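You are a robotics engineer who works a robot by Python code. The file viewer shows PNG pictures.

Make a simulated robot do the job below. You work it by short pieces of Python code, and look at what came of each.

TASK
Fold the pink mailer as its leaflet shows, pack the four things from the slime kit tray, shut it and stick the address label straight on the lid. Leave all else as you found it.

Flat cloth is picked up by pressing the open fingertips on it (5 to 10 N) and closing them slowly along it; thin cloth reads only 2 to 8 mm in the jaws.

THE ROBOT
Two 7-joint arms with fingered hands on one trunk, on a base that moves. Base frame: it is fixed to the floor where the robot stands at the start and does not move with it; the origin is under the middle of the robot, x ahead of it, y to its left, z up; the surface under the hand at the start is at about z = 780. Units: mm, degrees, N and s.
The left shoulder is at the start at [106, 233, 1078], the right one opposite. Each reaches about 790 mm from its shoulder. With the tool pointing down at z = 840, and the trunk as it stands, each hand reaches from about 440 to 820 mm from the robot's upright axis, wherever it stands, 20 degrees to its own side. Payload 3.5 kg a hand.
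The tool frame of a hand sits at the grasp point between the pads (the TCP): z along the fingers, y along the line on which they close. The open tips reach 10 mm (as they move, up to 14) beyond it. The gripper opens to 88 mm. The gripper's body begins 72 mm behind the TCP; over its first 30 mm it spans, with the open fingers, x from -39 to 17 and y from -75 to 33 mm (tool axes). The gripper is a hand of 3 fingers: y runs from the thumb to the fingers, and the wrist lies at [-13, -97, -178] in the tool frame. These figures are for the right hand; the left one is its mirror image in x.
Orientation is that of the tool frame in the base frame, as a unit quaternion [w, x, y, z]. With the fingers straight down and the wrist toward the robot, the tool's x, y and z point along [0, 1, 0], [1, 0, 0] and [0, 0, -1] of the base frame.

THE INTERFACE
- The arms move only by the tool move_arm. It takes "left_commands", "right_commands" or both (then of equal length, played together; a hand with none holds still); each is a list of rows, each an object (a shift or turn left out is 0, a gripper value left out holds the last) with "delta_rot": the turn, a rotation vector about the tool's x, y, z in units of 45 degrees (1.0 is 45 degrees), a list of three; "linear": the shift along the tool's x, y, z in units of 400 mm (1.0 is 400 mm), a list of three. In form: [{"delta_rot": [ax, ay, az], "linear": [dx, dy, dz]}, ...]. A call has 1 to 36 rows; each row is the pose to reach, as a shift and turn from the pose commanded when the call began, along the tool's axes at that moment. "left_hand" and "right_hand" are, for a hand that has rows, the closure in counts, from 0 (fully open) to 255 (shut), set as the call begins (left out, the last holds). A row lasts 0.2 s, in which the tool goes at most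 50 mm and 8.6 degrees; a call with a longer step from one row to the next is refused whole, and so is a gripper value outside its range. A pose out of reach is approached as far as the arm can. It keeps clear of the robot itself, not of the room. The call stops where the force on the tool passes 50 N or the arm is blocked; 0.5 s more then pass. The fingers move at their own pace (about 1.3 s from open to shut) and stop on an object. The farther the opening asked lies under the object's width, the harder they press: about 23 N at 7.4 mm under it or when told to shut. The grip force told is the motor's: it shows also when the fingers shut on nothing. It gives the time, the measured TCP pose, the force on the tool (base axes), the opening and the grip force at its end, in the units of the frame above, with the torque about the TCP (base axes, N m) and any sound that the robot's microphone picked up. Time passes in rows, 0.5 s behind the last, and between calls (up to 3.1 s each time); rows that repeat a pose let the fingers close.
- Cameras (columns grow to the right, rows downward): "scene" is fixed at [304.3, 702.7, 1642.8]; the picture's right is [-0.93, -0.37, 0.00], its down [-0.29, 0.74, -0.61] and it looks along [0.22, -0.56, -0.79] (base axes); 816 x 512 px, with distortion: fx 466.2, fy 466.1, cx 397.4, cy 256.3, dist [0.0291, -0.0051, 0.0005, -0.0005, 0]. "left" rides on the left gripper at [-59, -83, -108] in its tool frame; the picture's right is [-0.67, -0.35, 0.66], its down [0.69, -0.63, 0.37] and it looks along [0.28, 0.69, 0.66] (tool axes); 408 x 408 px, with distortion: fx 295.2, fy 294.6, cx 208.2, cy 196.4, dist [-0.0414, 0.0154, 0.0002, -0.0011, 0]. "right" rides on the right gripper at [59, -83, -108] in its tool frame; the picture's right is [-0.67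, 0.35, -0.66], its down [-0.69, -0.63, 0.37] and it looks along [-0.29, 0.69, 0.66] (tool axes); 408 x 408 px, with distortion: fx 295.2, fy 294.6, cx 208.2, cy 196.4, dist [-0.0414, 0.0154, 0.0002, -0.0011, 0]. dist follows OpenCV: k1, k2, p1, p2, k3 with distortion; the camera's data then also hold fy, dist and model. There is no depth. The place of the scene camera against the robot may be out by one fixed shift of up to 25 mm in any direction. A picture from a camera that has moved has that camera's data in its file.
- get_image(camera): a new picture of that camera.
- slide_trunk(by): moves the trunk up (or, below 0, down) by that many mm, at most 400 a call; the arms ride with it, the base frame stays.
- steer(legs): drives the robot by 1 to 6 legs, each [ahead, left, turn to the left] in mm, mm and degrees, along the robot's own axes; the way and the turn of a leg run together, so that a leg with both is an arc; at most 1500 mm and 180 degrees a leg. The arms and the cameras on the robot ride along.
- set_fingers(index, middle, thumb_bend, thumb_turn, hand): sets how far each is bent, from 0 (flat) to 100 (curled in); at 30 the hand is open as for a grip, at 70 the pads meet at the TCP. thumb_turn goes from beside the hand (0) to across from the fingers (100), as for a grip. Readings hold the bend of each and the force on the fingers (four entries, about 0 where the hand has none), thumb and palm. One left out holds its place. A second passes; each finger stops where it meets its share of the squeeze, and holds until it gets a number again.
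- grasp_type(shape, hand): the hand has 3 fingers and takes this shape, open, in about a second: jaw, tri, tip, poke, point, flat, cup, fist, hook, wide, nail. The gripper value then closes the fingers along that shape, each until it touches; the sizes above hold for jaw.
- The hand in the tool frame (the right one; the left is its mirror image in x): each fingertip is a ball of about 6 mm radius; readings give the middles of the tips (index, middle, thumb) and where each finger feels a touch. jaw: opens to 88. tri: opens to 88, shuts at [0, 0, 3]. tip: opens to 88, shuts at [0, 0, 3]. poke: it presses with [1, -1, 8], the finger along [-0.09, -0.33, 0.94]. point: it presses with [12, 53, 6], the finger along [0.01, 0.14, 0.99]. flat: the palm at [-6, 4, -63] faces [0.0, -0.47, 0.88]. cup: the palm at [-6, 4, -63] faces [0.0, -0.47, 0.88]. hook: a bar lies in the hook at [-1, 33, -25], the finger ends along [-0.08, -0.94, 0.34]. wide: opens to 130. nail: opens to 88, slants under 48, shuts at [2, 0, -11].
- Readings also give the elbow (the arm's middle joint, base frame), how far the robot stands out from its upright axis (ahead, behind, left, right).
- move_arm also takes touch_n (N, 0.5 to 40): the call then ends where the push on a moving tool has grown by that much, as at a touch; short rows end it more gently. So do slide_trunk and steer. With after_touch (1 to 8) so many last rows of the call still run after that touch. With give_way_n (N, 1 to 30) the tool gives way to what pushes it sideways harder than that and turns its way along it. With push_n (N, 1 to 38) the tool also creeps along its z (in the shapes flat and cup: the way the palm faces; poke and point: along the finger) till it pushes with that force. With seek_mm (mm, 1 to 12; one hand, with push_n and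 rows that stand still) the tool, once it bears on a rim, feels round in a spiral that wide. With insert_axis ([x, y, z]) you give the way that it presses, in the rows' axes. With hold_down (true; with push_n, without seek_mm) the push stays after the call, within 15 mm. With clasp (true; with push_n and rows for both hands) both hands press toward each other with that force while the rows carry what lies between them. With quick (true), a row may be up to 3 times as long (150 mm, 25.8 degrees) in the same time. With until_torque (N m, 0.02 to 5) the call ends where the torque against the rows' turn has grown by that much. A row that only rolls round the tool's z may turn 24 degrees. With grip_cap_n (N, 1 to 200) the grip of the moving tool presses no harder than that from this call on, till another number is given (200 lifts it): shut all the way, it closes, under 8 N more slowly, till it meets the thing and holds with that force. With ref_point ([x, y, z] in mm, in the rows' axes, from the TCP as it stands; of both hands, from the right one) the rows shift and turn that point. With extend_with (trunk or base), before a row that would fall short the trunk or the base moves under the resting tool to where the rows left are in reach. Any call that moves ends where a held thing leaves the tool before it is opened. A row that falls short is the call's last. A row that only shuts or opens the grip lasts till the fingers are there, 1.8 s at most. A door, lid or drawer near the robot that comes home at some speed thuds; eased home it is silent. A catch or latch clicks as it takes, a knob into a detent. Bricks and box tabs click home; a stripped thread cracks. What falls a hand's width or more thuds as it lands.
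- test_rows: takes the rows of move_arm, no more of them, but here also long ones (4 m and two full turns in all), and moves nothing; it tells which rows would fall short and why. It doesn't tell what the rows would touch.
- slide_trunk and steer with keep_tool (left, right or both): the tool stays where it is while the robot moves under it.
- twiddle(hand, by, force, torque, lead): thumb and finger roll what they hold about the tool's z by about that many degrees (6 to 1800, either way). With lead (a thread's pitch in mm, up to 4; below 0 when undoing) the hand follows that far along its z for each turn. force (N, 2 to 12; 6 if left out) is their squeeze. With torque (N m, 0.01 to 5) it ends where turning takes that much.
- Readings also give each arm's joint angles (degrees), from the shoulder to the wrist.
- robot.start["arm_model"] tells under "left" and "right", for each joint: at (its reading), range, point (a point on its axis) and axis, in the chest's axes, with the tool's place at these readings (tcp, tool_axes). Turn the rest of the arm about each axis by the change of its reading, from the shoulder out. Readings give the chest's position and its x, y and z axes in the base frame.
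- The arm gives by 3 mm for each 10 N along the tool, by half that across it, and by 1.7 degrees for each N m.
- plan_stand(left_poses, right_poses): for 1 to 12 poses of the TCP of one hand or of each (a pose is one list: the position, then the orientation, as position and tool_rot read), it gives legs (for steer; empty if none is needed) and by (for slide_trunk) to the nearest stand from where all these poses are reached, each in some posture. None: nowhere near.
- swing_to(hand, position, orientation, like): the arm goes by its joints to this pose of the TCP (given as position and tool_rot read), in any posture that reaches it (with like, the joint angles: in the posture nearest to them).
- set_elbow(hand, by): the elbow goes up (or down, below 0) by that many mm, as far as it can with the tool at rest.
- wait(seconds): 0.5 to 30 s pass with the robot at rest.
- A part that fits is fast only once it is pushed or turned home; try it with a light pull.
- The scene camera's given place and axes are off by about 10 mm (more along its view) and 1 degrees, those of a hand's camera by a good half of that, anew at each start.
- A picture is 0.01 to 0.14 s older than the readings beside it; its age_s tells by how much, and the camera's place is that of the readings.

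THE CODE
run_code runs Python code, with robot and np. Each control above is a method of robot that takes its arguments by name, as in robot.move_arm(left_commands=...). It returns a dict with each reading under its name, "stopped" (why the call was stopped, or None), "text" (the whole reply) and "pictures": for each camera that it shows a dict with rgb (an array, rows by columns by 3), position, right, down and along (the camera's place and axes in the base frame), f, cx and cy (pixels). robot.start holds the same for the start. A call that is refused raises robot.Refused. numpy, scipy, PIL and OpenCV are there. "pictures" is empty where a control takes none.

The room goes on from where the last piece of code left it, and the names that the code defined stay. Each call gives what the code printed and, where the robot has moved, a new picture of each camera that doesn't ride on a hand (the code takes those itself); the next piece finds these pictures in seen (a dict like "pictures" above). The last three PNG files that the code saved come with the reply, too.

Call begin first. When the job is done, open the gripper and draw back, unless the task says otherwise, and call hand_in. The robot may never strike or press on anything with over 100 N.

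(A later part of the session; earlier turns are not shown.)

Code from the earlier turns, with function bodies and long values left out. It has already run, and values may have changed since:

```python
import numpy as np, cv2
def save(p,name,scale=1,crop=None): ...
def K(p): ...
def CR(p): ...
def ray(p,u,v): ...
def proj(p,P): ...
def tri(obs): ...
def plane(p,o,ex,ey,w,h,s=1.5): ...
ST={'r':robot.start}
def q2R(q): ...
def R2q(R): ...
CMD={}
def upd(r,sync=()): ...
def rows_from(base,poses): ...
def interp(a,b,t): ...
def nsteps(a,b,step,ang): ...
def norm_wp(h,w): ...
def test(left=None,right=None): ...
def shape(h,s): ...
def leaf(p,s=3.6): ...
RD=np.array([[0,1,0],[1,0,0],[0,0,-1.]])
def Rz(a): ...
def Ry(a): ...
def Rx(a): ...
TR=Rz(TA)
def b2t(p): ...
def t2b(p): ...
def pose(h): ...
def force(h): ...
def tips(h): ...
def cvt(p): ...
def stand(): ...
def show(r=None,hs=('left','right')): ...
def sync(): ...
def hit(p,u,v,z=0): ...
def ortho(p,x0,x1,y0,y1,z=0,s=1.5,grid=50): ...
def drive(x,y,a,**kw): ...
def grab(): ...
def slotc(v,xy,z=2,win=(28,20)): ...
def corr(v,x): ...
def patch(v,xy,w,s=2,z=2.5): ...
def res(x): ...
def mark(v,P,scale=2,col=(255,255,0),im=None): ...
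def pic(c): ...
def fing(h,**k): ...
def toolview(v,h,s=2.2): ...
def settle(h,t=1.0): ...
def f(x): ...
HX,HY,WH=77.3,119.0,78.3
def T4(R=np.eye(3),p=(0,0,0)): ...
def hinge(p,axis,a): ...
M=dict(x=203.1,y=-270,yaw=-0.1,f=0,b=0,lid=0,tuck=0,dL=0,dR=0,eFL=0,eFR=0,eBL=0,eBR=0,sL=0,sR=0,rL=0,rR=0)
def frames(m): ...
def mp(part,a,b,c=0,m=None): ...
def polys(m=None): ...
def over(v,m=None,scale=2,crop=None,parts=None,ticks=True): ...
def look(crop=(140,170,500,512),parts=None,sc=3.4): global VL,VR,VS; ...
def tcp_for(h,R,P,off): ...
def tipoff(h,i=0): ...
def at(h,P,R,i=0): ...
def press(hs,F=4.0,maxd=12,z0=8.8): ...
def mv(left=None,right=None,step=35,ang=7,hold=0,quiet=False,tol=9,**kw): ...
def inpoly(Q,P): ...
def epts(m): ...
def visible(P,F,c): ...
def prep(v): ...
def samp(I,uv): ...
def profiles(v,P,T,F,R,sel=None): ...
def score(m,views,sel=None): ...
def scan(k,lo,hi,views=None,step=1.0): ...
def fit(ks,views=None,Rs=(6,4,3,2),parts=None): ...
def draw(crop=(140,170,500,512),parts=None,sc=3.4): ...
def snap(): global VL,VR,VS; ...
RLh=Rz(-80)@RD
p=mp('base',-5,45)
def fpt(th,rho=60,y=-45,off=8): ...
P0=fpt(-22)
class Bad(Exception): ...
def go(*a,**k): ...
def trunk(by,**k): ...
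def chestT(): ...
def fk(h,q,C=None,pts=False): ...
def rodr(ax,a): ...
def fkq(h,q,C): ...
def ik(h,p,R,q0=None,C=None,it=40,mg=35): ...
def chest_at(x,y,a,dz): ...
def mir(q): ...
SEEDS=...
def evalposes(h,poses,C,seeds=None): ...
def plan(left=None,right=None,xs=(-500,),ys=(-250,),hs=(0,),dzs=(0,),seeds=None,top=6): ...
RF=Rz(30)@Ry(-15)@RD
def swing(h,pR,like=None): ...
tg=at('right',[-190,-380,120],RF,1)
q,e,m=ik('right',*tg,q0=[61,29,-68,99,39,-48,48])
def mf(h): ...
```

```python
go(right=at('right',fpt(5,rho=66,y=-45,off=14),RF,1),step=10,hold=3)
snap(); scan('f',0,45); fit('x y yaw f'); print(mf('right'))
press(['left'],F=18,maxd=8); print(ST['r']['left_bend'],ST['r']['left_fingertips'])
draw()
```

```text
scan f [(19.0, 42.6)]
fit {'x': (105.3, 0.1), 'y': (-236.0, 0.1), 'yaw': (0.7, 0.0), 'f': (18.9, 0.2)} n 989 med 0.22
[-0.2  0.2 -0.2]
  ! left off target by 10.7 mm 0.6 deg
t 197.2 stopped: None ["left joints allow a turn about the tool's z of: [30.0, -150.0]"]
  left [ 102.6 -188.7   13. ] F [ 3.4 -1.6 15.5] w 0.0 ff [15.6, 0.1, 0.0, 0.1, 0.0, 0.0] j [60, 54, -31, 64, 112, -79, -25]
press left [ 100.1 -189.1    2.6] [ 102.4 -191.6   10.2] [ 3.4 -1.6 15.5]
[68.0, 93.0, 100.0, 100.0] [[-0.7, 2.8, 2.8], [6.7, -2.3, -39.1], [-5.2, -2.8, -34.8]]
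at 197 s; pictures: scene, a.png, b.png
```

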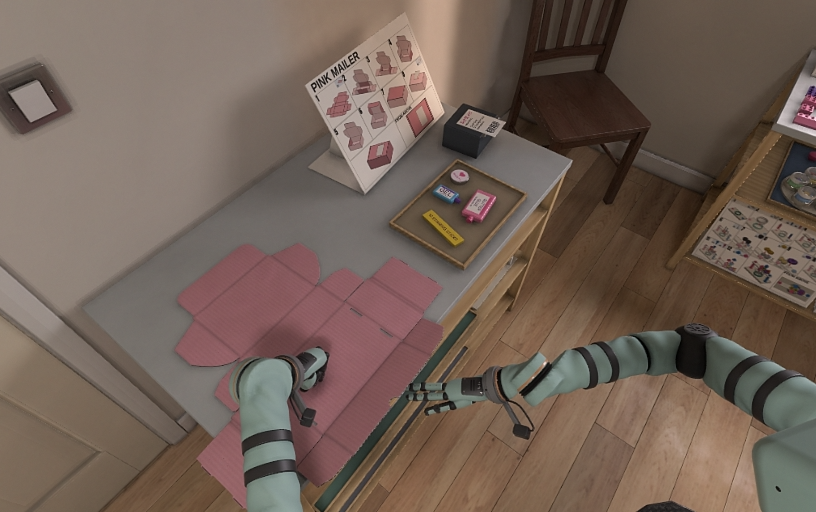

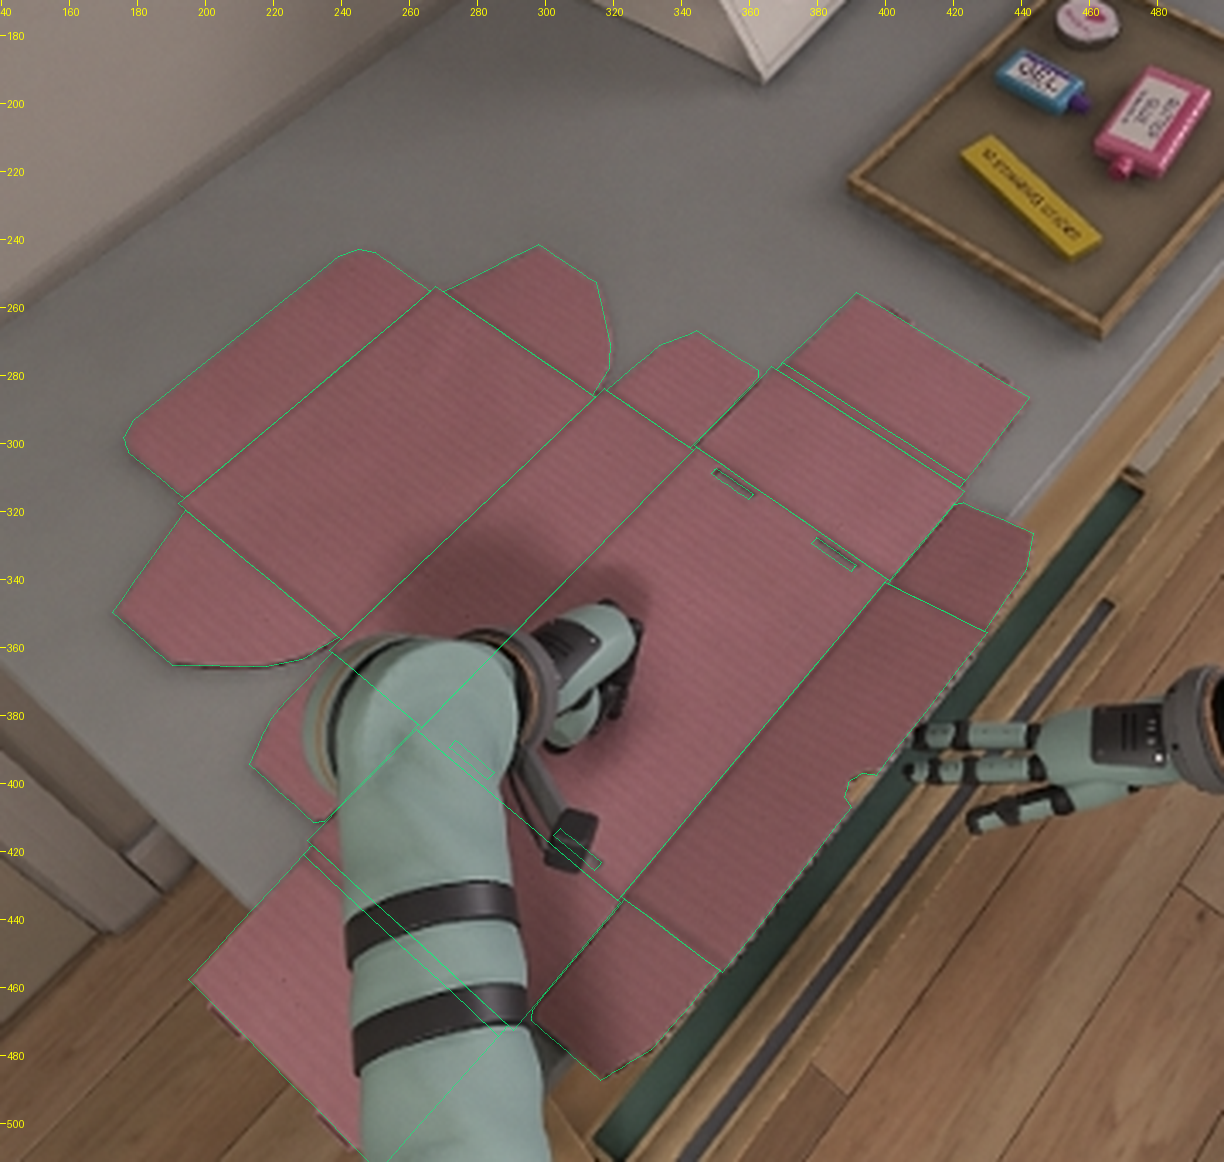

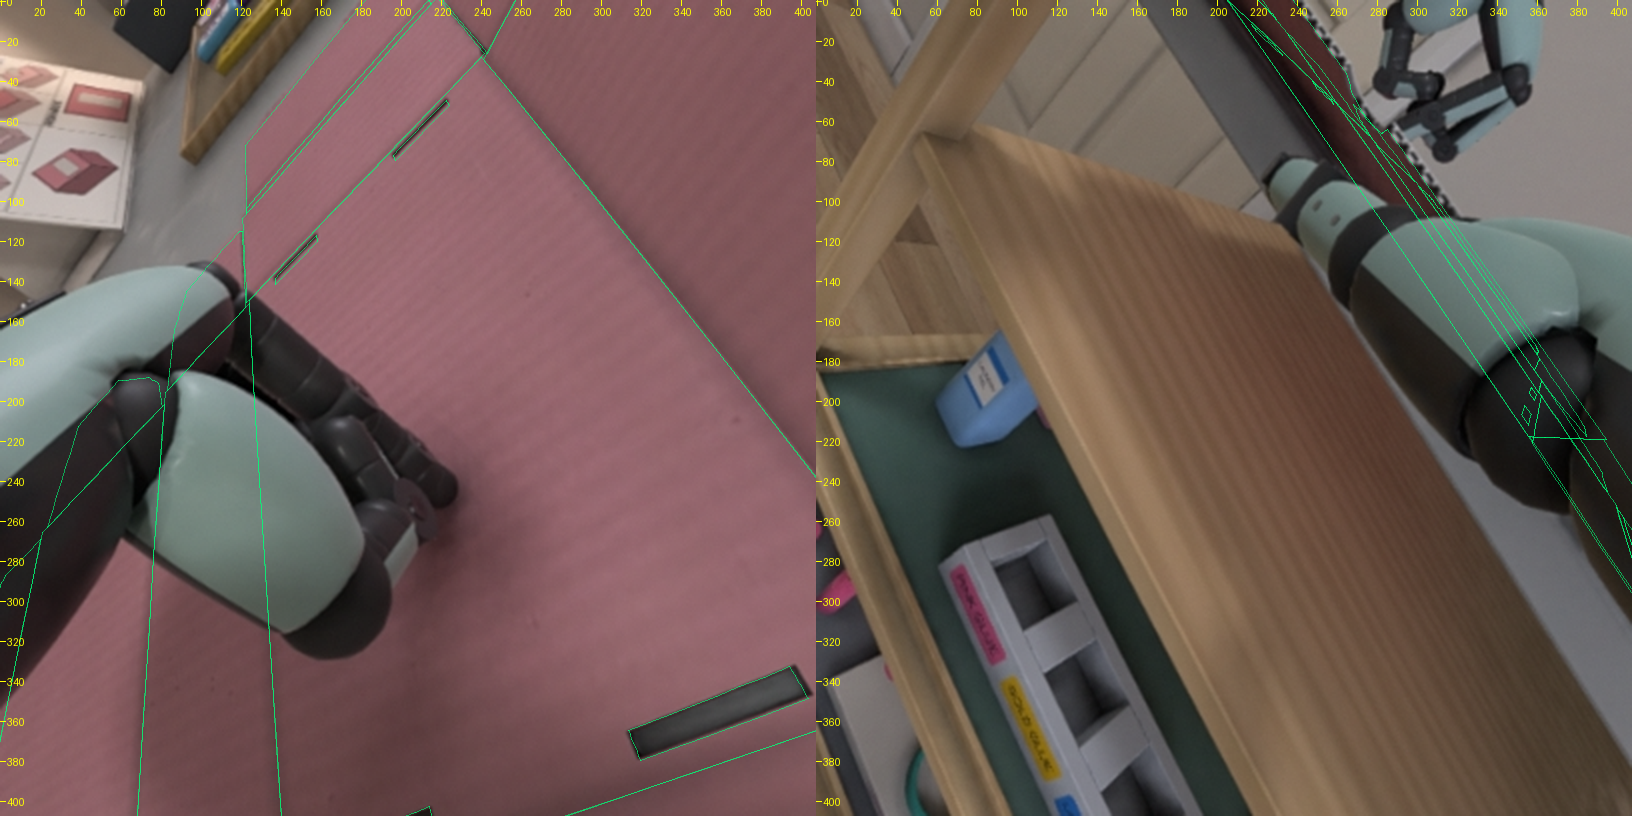

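```python
def fpt(th,rho=65,y=32,off=8): return mp('f',-HX-rho,y,-off,{**M,'f':th})
go(right=at('right',fpt(5,off=14),RF,1),step=20)
for a0,a1 in ((5,50),(50,80),(80,110)):
    go(right=[at('right',fpt(a),RF,1) for a in np.linspace(a0,a1,8)[1:]],hold=3)
    print(a1,tips('right')[1],mf('right'),ST['r']['right_finger forces'],mf('left'))
snap(); scan('f',80,120); fit('x y yaw f'); save(over(VS,scale=3.4,crop=(140,170,500,512)),'c.png')
go(right=[at('right',fpt(a),RF,1) for a in np.linspace(110,50,8)[1:]],hold=3)
snap(); scan('f',50,110); fit('x y yaw f'); draw()
```

```text
50 [ -21.1 -207.9   41.1] [-1.9 -0.6 -3.7] [0.0, 4.1, 0.1, 0.1, 0.0, 0.1] [ 2.9 -1.8 15.1]
80 [  10.5 -202.9   75.3] [-2.7  0.6 -2. ] [0.0, 2.4, 0.1, 0.1, 0.1, 0.1] [ 3.2 -2.  15.1]
110 [  41.1 -206.3   61. ] [-2.8  0.2  1.9] [0.0, 3.4, 0.0, 0.1, 0.0, 0.0] [ 3.4 -2.  14.8]
scan f [(109.0, 61.3), (80.0, 40.0), (90.0, 32.4)]
fit {'x': (103.6, 0.1), 'y': (-235.7, 0.2), 'yaw': (0.7, 0.0), 'f': (110.5, 0.2)} n 926 med 0.24
scan f [(72.0, 85.1), (107.0, 40.4)]
fit {'x': (104.9, 0.1), 'y': (-236.1, 0.2), 'yaw': (0.7, 0.0), 'f': (70.9, 0.2)} n 1068 med 0.25
at 208 s; pictures: scene, c.png, a.png, b.png
```

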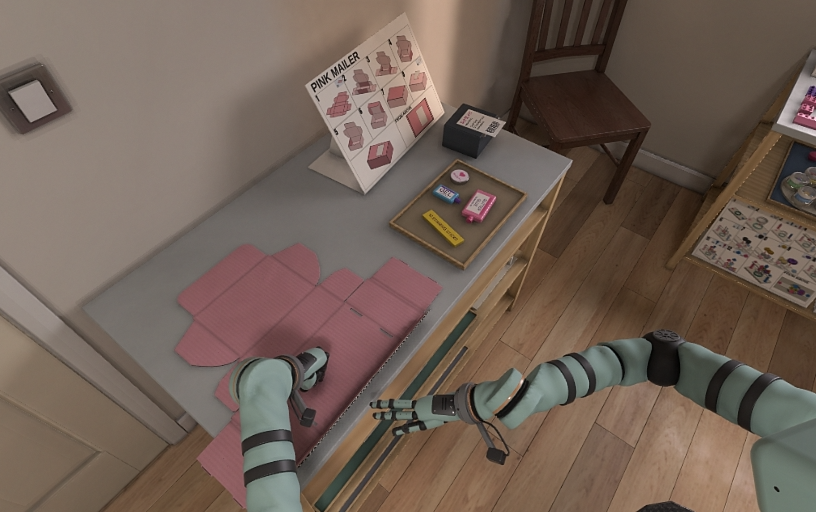

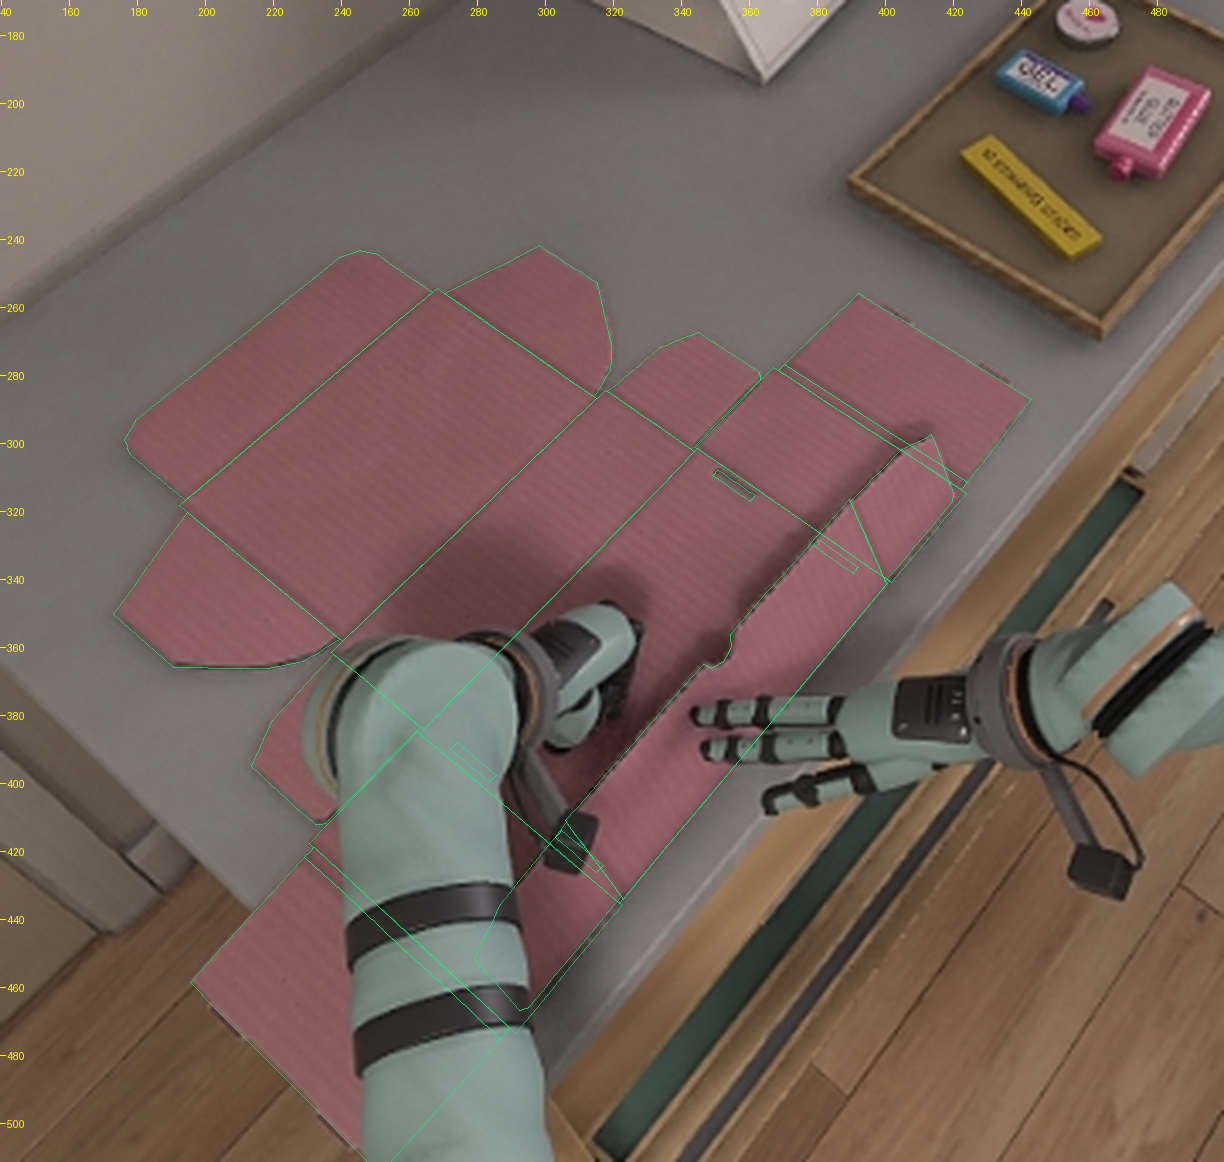

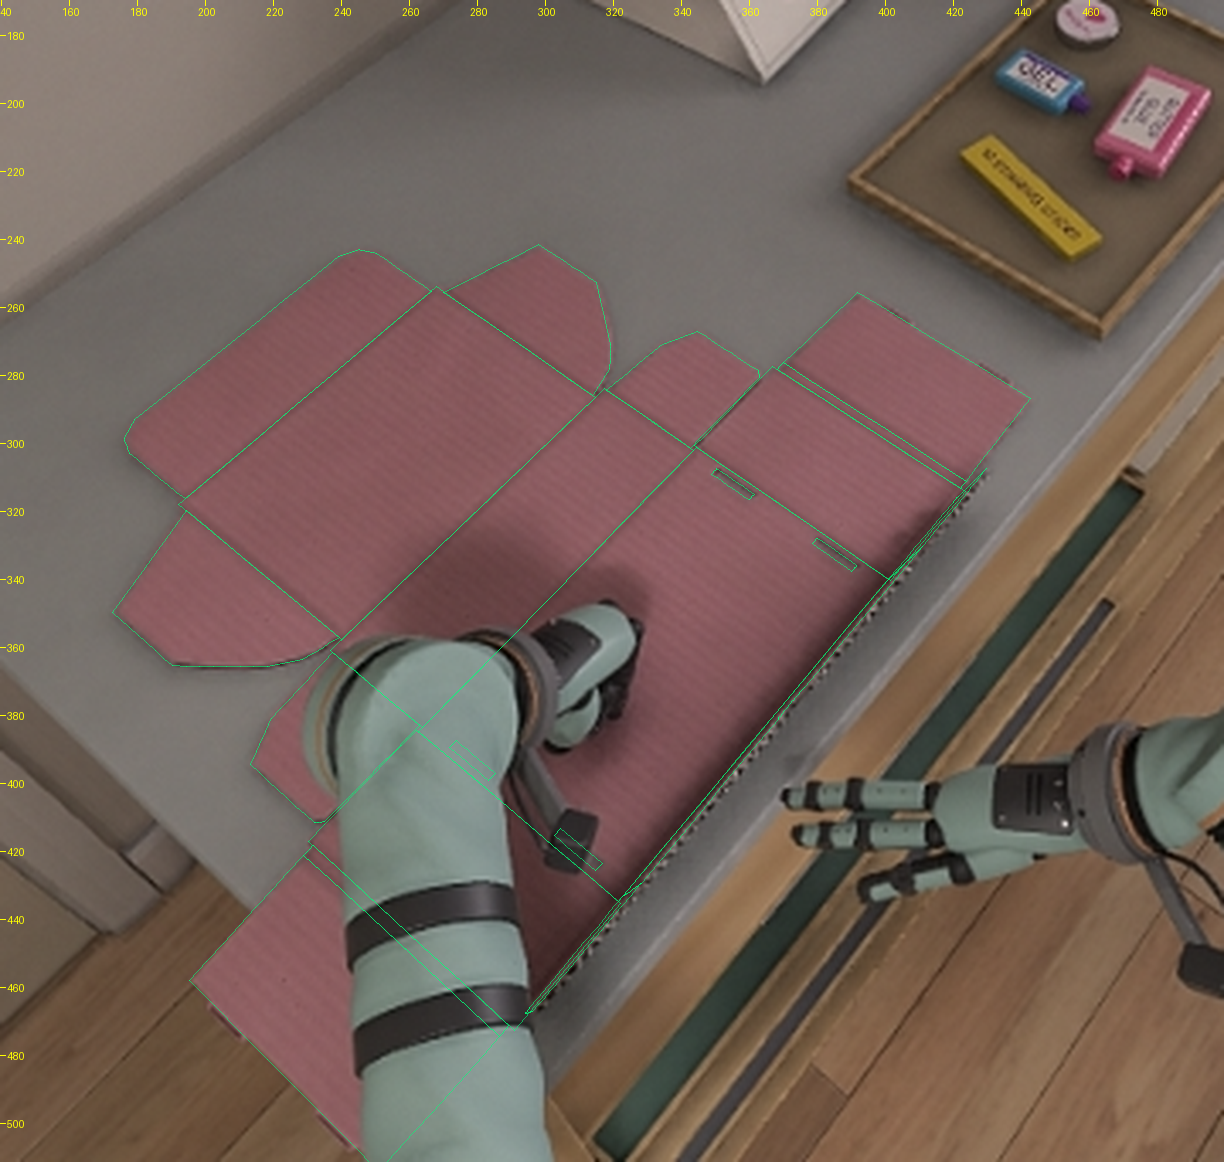

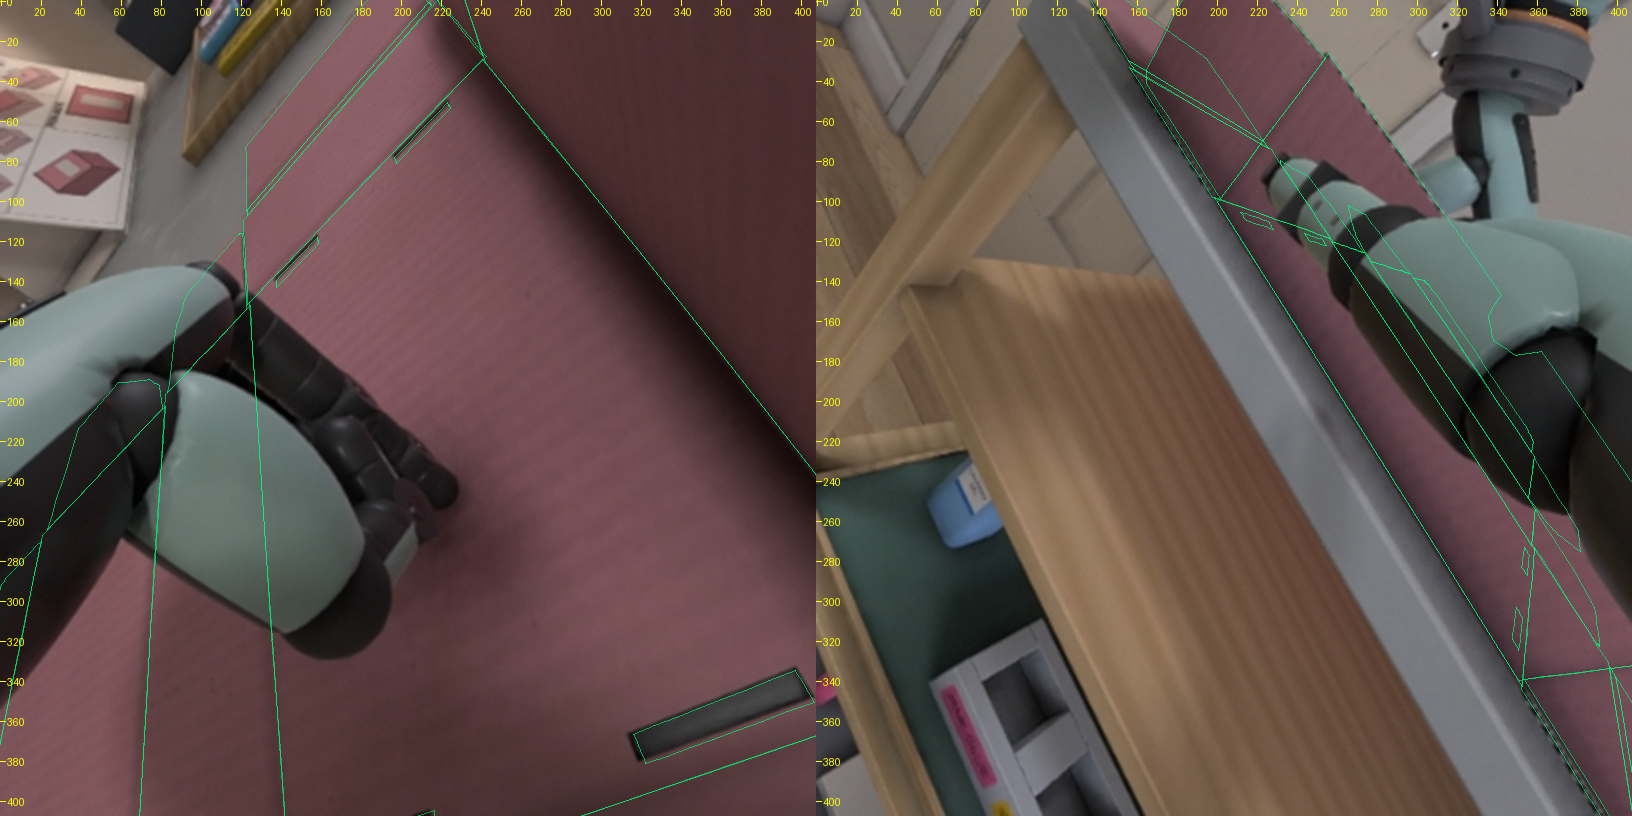

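```python
mv.__defaults__=(None,None,35,7,0,False,16)
def lift(h,dz=15):
    p_,R_=pose(h); go(**{h:(np.r_[CMD[h][0][:2],p_[2]+dz],None)},step=12)
lift('left',8)
p=mp('base',25,40); go(left=at('left',p+[0,0,13],RLh),step=15); press(['left'],F=14,maxd=14)
go(right=[at('right',fpt(a),RF,1) for a in np.linspace(50,135,22)[1:]],hold=3)
print(tips('right')[1],mf('right'),ST['r']['right_finger forces'],mf('left'),ST['r']['left_finger forces'])
snap(); scan('f',120,145); fit('x y yaw f'); save(over(VS,scale=3.4,crop=(140,170,500,512)),'c.png')
go(right=[at('right',fpt(a),RF,1) for a in np.linspace(135,65,12)[1:]],hold=1)
snap(); scan('f',70,110); fit('x y yaw f')
upd(robot.wait(seconds=10)); snap(); fit('x y yaw f'); draw()
```

```text
press left [ 131.  -195.3    2.4] [ 130.7 -193.4    9.4] [ 0.8 -0.5 14.9]
[  69.8 -202.8   56.5] [-3.4  0.1  1.7] [0.1, 4.0, 0.0, 0.0, 0.0, 0.0] [-0.6  4.5 14.9] [14.9, 0.0, 0.1, 0.0, 0.0, 0.0]
scan f [(131.0, 57.9)]
fit {'x': (104.6, 0.1), 'y': (-236.1, 0.2), 'yaw': (0.7, 0.0), 'f': (130.9, 0.2)} n 862 med 0.22
scan f [(74.0, 72.9), (90.0, 68.4), (97.0, 58.8)]
fit {'x': (104.9, 0.1), 'y': (-236.2, 0.2), 'yaw': (0.7, 0.0), 'f': (72.7, 0.2)} n 985 med 0.23
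fit {'x': (105.1, 0.1), 'y': (-236.2, 0.2), 'yaw': (0.7, 0.0), 'f': (72.6, 0.2)} n 988 med 0.22
at 233 s; pictures: scene, c.png, a.png, b.png
```

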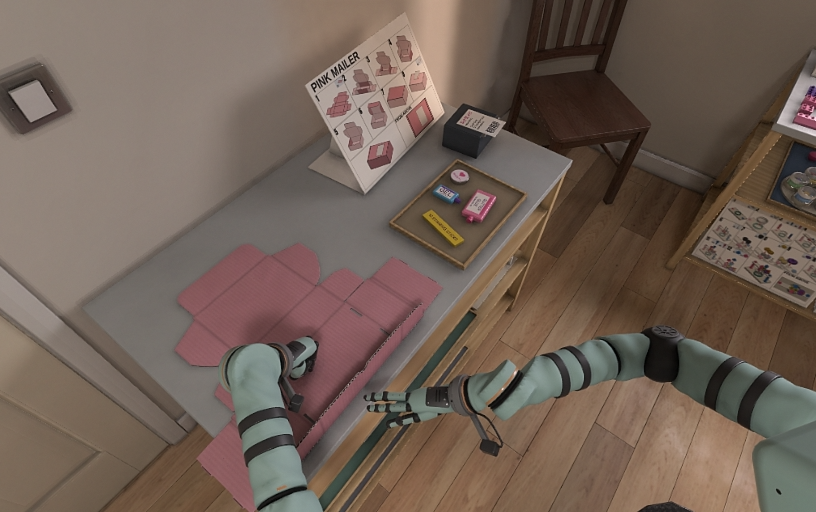

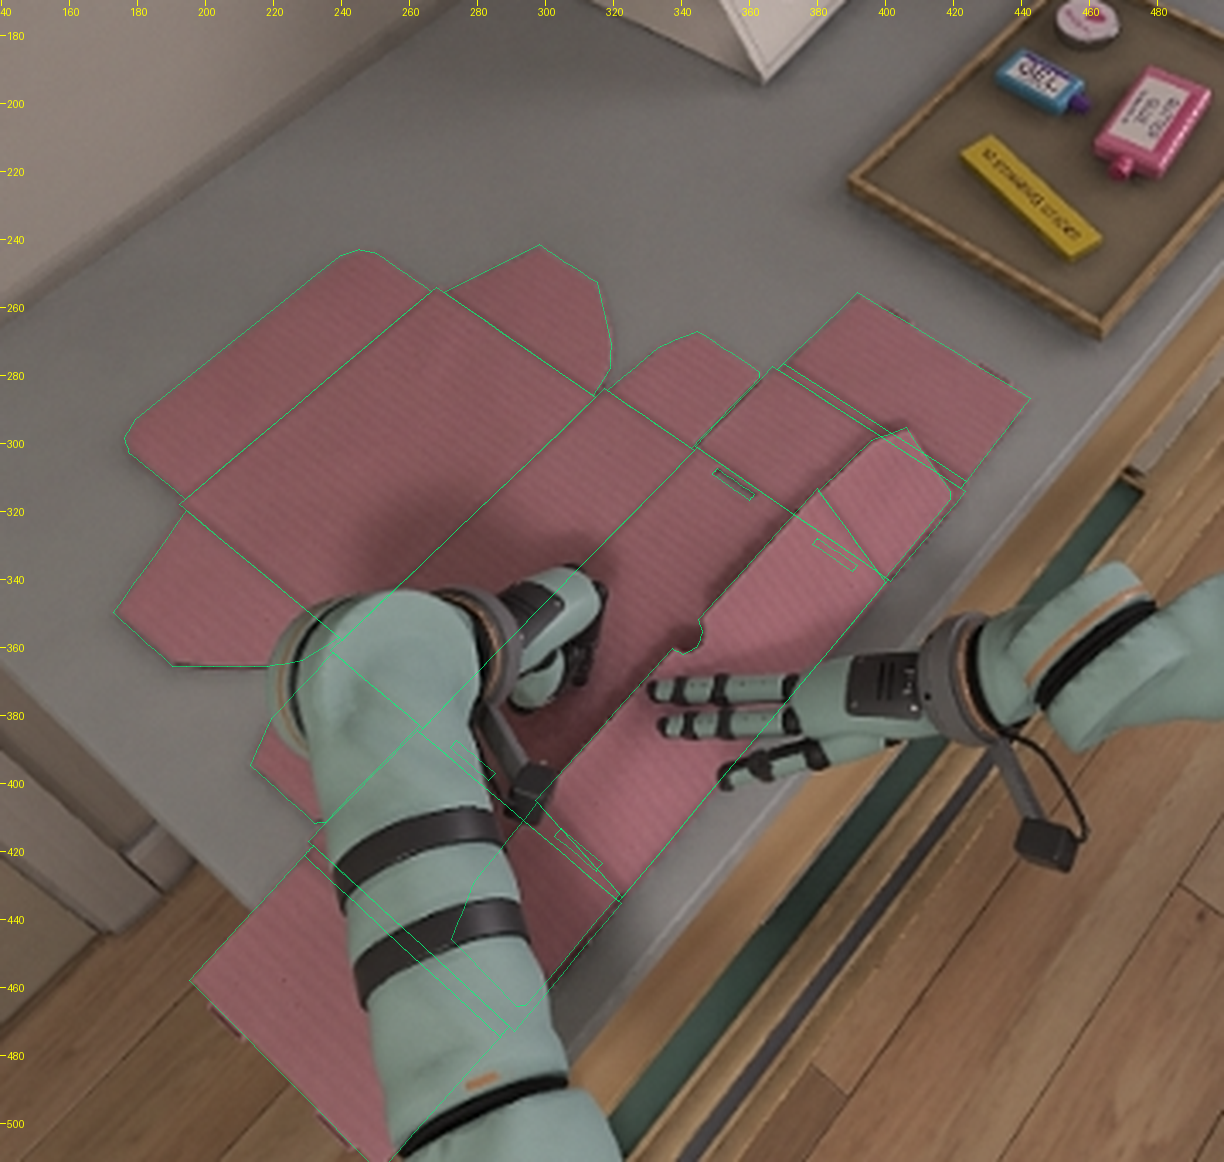

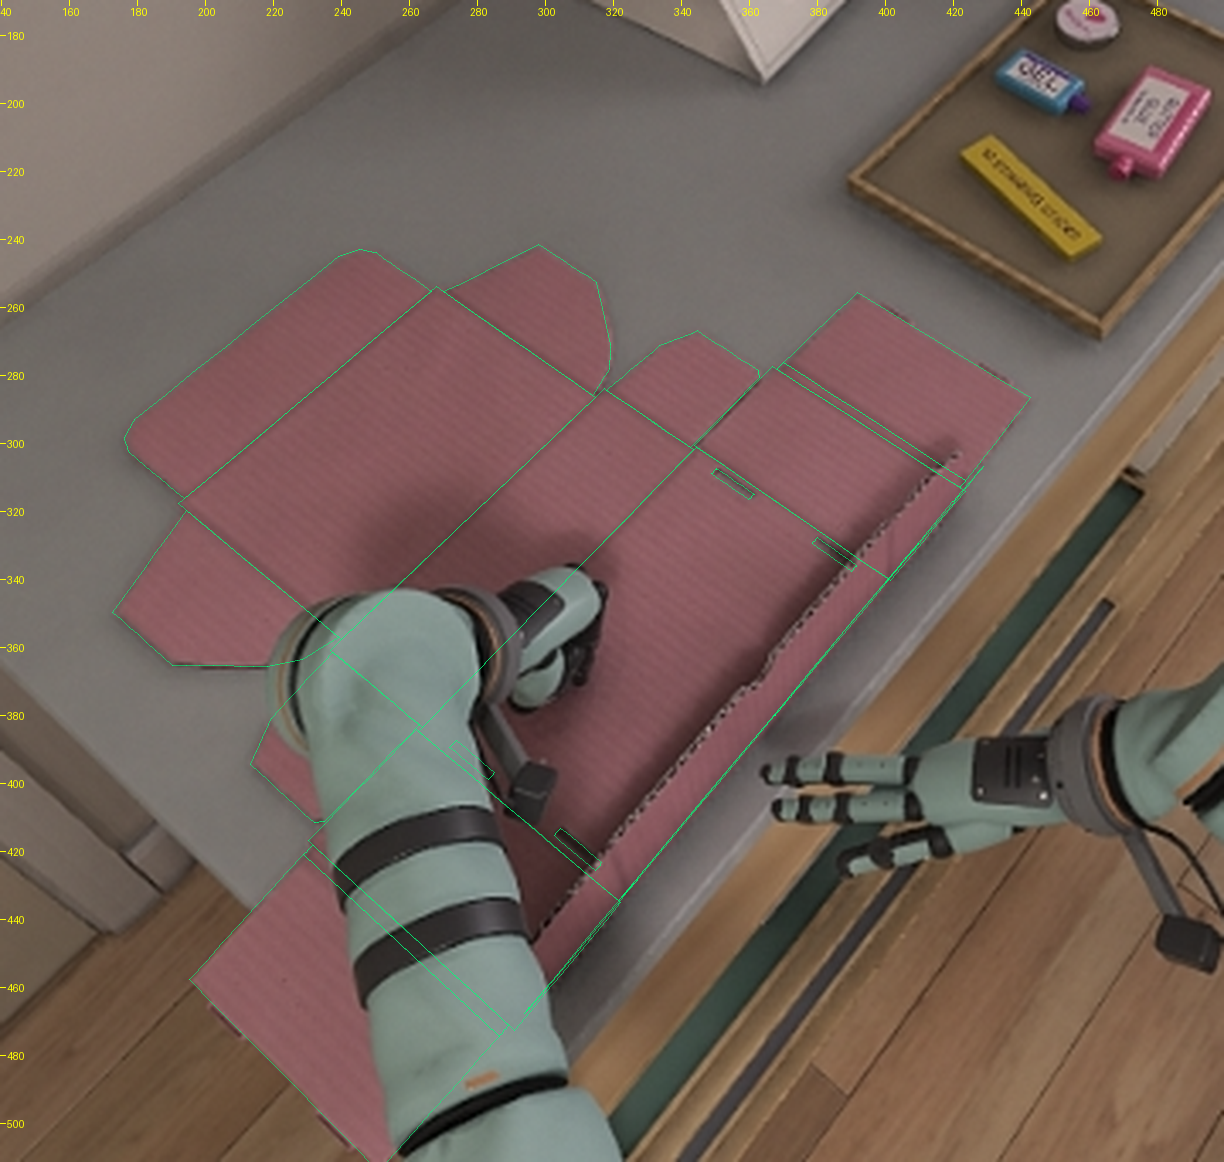

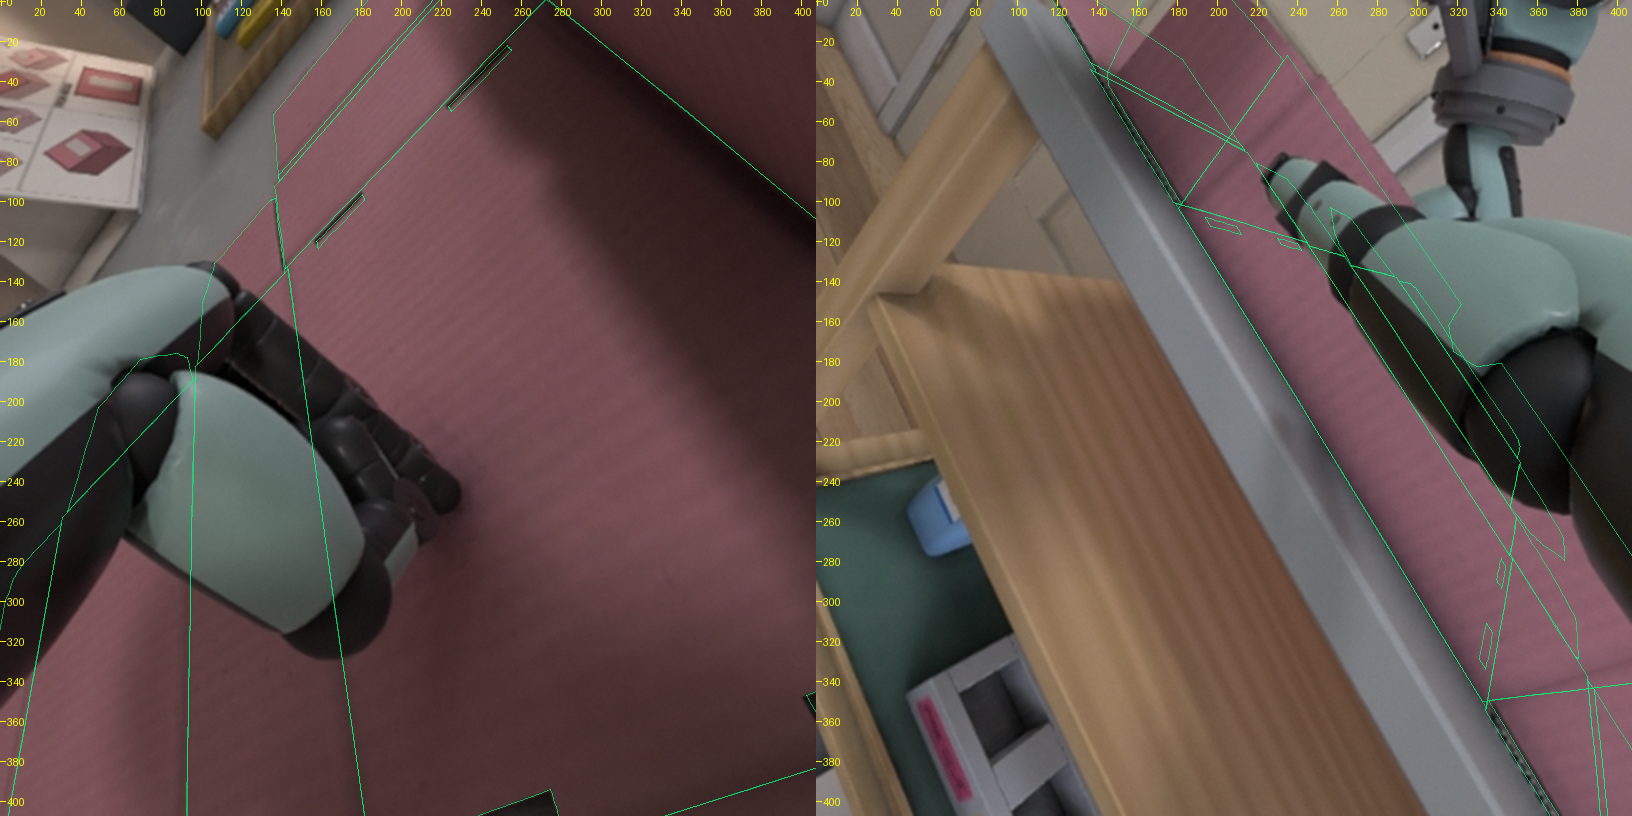

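```python
M['f']=90; fit('x y yaw f'); draw()
```

```text
fit {'x': (105.0, 0.2), 'y': (-236.3, 0.2), 'yaw': (0.7, 0.1), 'f': (89.4, 0.3)} n 995 med 0.23
at 233 s; pictures: a.png, b.png
```

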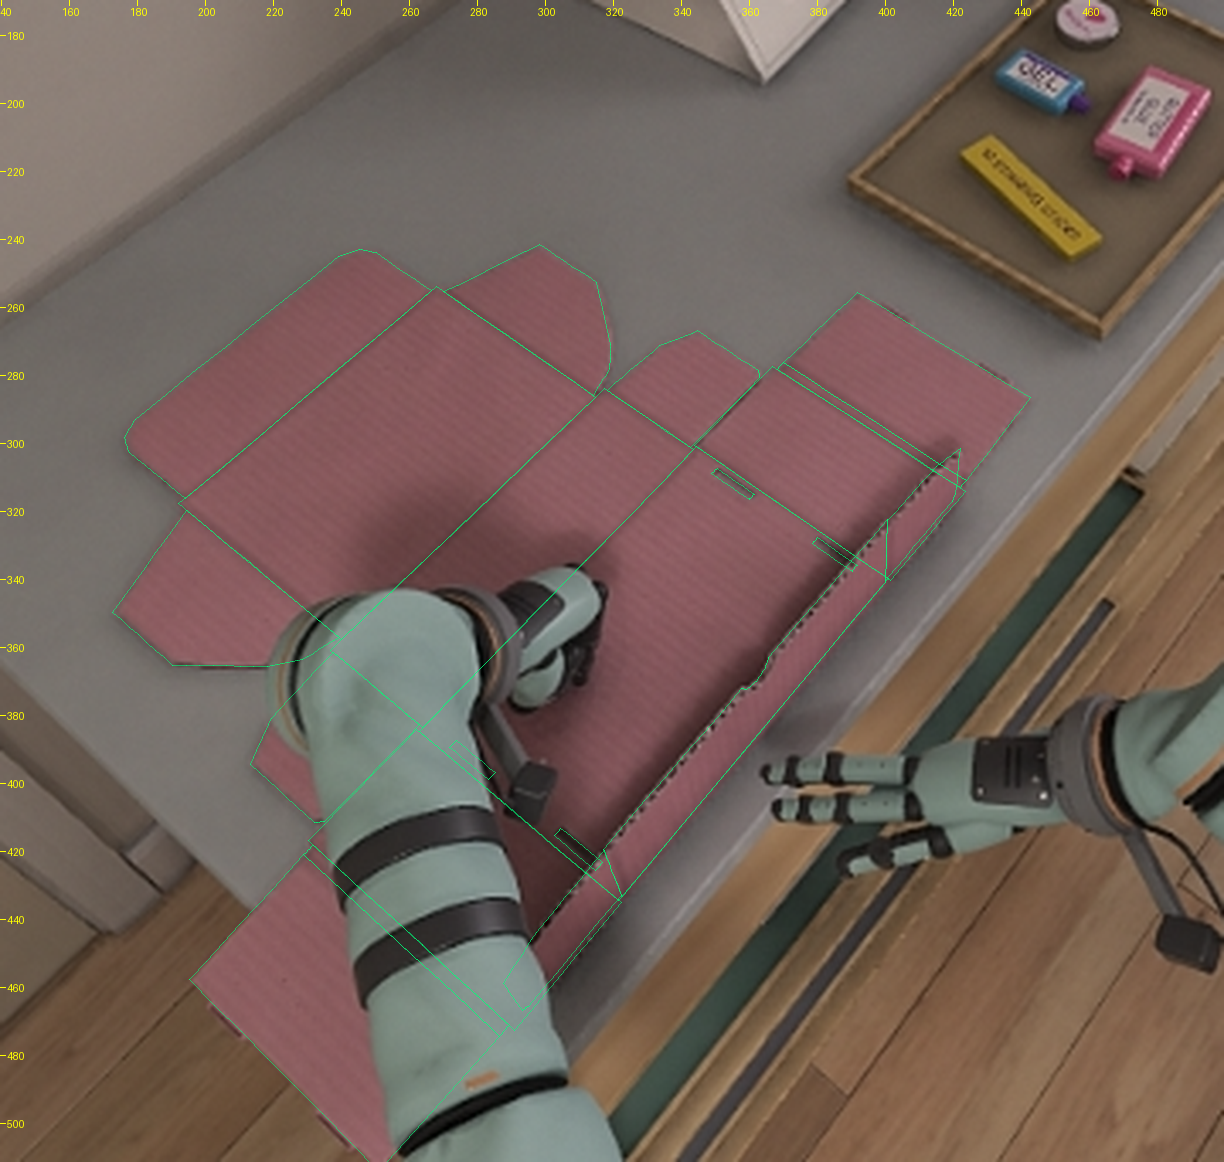

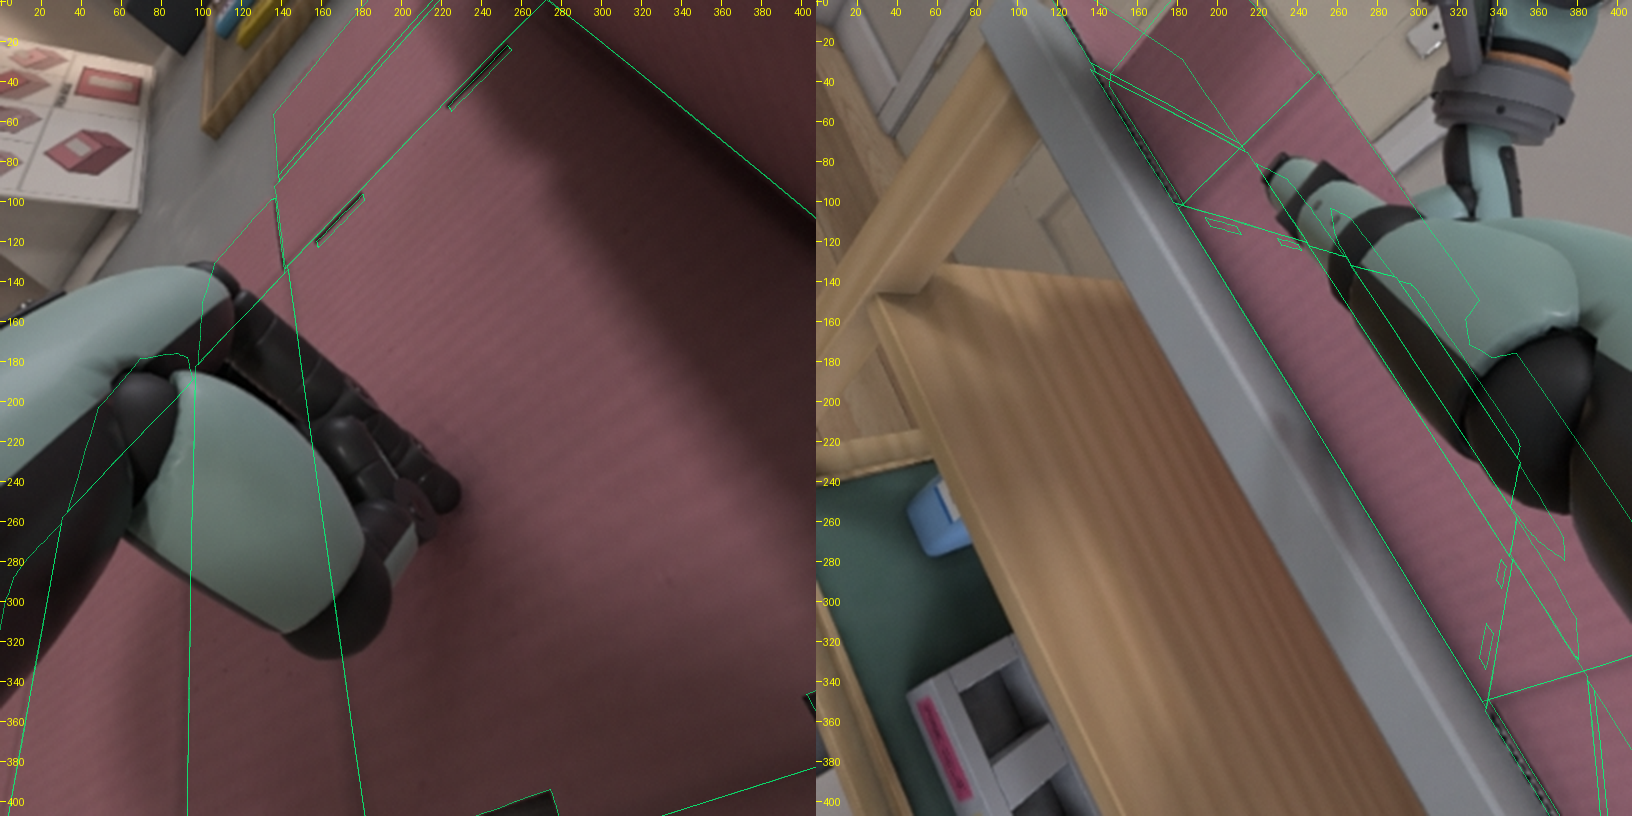

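```python
FL=np.array([9,89,-17.]); FR=np.array([-9,89,-17.])
m2={**M,'y':-130}
def bpt(th,x=250,y=157,off=8,m=None): return mp('b',x,y,-off,{**(m or M),'b':th})
RLb=Rz(-85)@Ry(-10)@RD; RRh=Rz(75)@RD
LP=[(tcp_for('left',RLb,bpt(a,m=m2),FL),RLb) for a in (-8,45,90,140)]
RP=[(tcp_for('right',RRh,mp('base',0,-30,7,m2),FR),RRh),(tcp_for('right',RRh,mp('base',-25,-105,7,m2),FR),RRh)]
o=plan(LP,RP,xs=(-330,-400),ys=(-150,-50,50),hs=(0,-15),dzs=(-80,0),seeds=SEEDS[:3],top=8)
```

```text
13 (-330, -150, -15, 0) {'left': (13, [50, 52, -12, 39, 130, -102, -63], [-22, 58, 42, 131, 142, -97, -25]), 'right': (26, [59, 35, -51, 111, -134, 81, 140], [52, 48, -46, 118, -126, 79, 133])}
10 (-400, -50, -15, -80) {'left': (10, [68, 53, -20, 45, 130, -99, -48], [11, 72, 33, 134, 141, -92, 1]), 'right': (34, [70, 47, -38, 107, -120, 92, 125], [62, 59, -31, 109, -112, 93, 116])}
5 (-400, 50, -15, -80) {'left': (5, [73, 49, -34, 51, 129, -84, -44], [40, 83, -2, 138, 124, -70, 11]), 'right': (42, [67, 61, -37, 102, -106, 89, 110], [60, 71, -32, 99, -98, 91, 98])}
4 (-330, -50, 0, 0) {'left': (4, [75, 28, -38, 24, 129, -88, -66], [34, 73, -19, 134, 120, -69, -12]), 'right': (19, [29, 64, -24, 125, -121, 75, 131], [12, 74, -11, 124, -106, 70, 118])}
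4 (-330, -50, 0, -80) {'left': (4, [75, 44, -38, 56, 131, -89, -44], [41, 71, 2, 140, 135, -86, 8]), 'right': (8, [35, 73, -11, 136, -112, 81, 139], [6, 80, 14, 134, -98, 78, 122])}
3 (-330, 50, 0, 0) {'left': (3, [78, 19, -45, 23, 128, -78, -64], [63, 66, -51, 136, 99, -58, 9]), 'right': (27, [18, 81, -19, 117, -94, 63, 112], [0, 89, -6, 111, -78, 62, 93])}
3 (-330, -150, -15, -80) {'left': (3, [44, 60, 2, 64, 134, -109, -41], [-30, 64, 67, 134, 160, -97, -20]), 'right': (15, [73, 40, -47, 123, -131, 89, 151], [60, 49, -33, 129, -128, 96, 139])}
2 (-330, -150, 0, -80) {'left': (10, [72, 45, -21, 45, 131, -107, -48], [15, 74, 27, 131, 152, -98, -9]), 'right': (2, [51, 49, -24, 137, -140, 102, 148], [34, 59, -6, 142, -128, 100, 139])}
at 233 s; pictures: none, as the robot has not moved
```

```python
RLb=Rz(-80)@Ry(-10)@RD; RRh=Rz(70)@RD
LP=[(tcp_for('left',RLb,bpt(a,x=240,m=m2),FL),RLb) for a in (-8,45,90,140)]
RP=[(tcp_for('right',RRh,mp('base',0,-30,7,m2),FR),RRh),(tcp_for('right',RRh,mp('base',-25,-105,7,m2),FR),RRh)]
o=plan(LP,RP,xs=(-380,-440),ys=(-200,-100,0),hs=(-20,-32),dzs=(-100,-40),seeds=SEEDS[:3],top=8)
```

```text
14 (-440, -100, -32, -40) {'left': (14, [43, 64, 6, 34, 130, -103, -58], [-25, 52, 61, 126, 143, -101, -14]), 'right': (43, [102, 20, -82, 70, -83, 58, 124], [99, 32, -82, 79, -82, 59, 118])}
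13 (-440, 0, -20, -40) {'left': (13, [67, 50, -28, 35, 130, -85, -55], [8, 77, 18, 131, 122, -72, -3]), 'right': (54, [96, 52, -85, 87, -76, 54, 118], [93, 62, -83, 89, -72, 59, 106])}
13 (-440, -100, -20, -100) {'left': (13, [61, 61, -6, 44, 131, -105, -45], [-4, 69, 54, 125, 149, -101, -2]), 'right': (34, [81, 31, -41, 97, -130, 96, 131], [75, 42, -36, 103, -124, 97, 125])}
10 (-440, 0, -20, -100) {'left': (10, [65, 61, -23, 56, 131, -87, -40], [16, 74, 32, 134, 134, -89, 12]), 'right': (46, [79, 45, -39, 95, -118, 94, 120], [73, 55, -35, 97, -111, 95, 111])}
9 (-380, -200, -20, -40) {'left': (9, [48, 60, 4, 35, 130, -111, -58], [-28, 57, 59, 121, 153, -104, -25]), 'right': (25, [74, 21, -53, 100, -139, 85, 147], [68, 33, -49, 110, -134, 86, 143])}
9 (-380, -100, -20, -40) {'left': (9, [43, 60, -9, 58, 131, -91, -50], [-18, 60, 49, 135, 139, -91, -11]), 'right': (33, [68, 34, -46, 105, -131, 87, 136], [62, 46, -41, 110, -123, 87, 128])}
8 (-440, 0, -32, -40) {'left': (8, [42, 63, -8, 52, 130, -85, -50], [-12, 57, 47, 136, 128, -91, 2]), 'right': (48, [100, 30, -83, 68, -76, 63, 108], [97, 40, -82, 71, -74, 67, 98])}
8 (-380, -100, -20, -100) {'left': (8, [41, 65, 2, 71, 133, -98, -36], [-21, 65, 67, 136, 152, -94, -6]), 'right': (26, [76, 35, -40, 112, -133, 98, 140], [68, 47, -33, 118, -125, 98, 132])}
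at 233 s; pictures: none, as the robot has not moved
```

```python
go(left=(CMD['left'][0]+[-10,60,190],None),right=[(CMD['right'][0]+[-20,-20,0],None),(CMD['right'][0]+[30,-80,170],None)])
shape('right','jaw')
trunk(-50); drive(-430,-70,-22); show()
Rp=Rz(70)@RD
tg=(np.array([150,-440,200.]),Rp)
for sd in ([96,52,-85,87,-76,54,118],[79,45,-39,95,-118,94,120]): print(ik('right',*tg,q0=sd))
```

```text
trunk [-102.0, 353.0] [-549.  -221.9  231.3] [0.7097, -0.6255, -0.324] None
stand [-433.5  -74.2  -22.6] None
t 241.7 stopped: None []
  left [299.8  20.4 143.9] F [ 0.5  0.4 -0.9] w 0.0 ff [0.0, 0.0, 0.0, 0.1, 0.1, 0.0] j [76, 70, -24, 67, 132, -107, -8]
  right [ 133.7 -173.2  137.4] F [ 0.4 -0.1  1.2] w 82.2 ff [0.0, 0.0, 0.0, 0.1, 0.0, 0.1] j [96, 30, -53, 97, 79, -74, 51]
(array([120.8,  39.9, -86.7,  31.5, -73.6, 107.8,  73.6]), np.float64(0.10067191198117682), np.float64(29.524314520955034))
(array([ 112.7,   36.8,  -52.7,   31.2, -109.8,  118.5,   73.2]), np.float64(0.08572610571896529), np.float64(29.245498065470287))
at 242 s; pictures: scene
```

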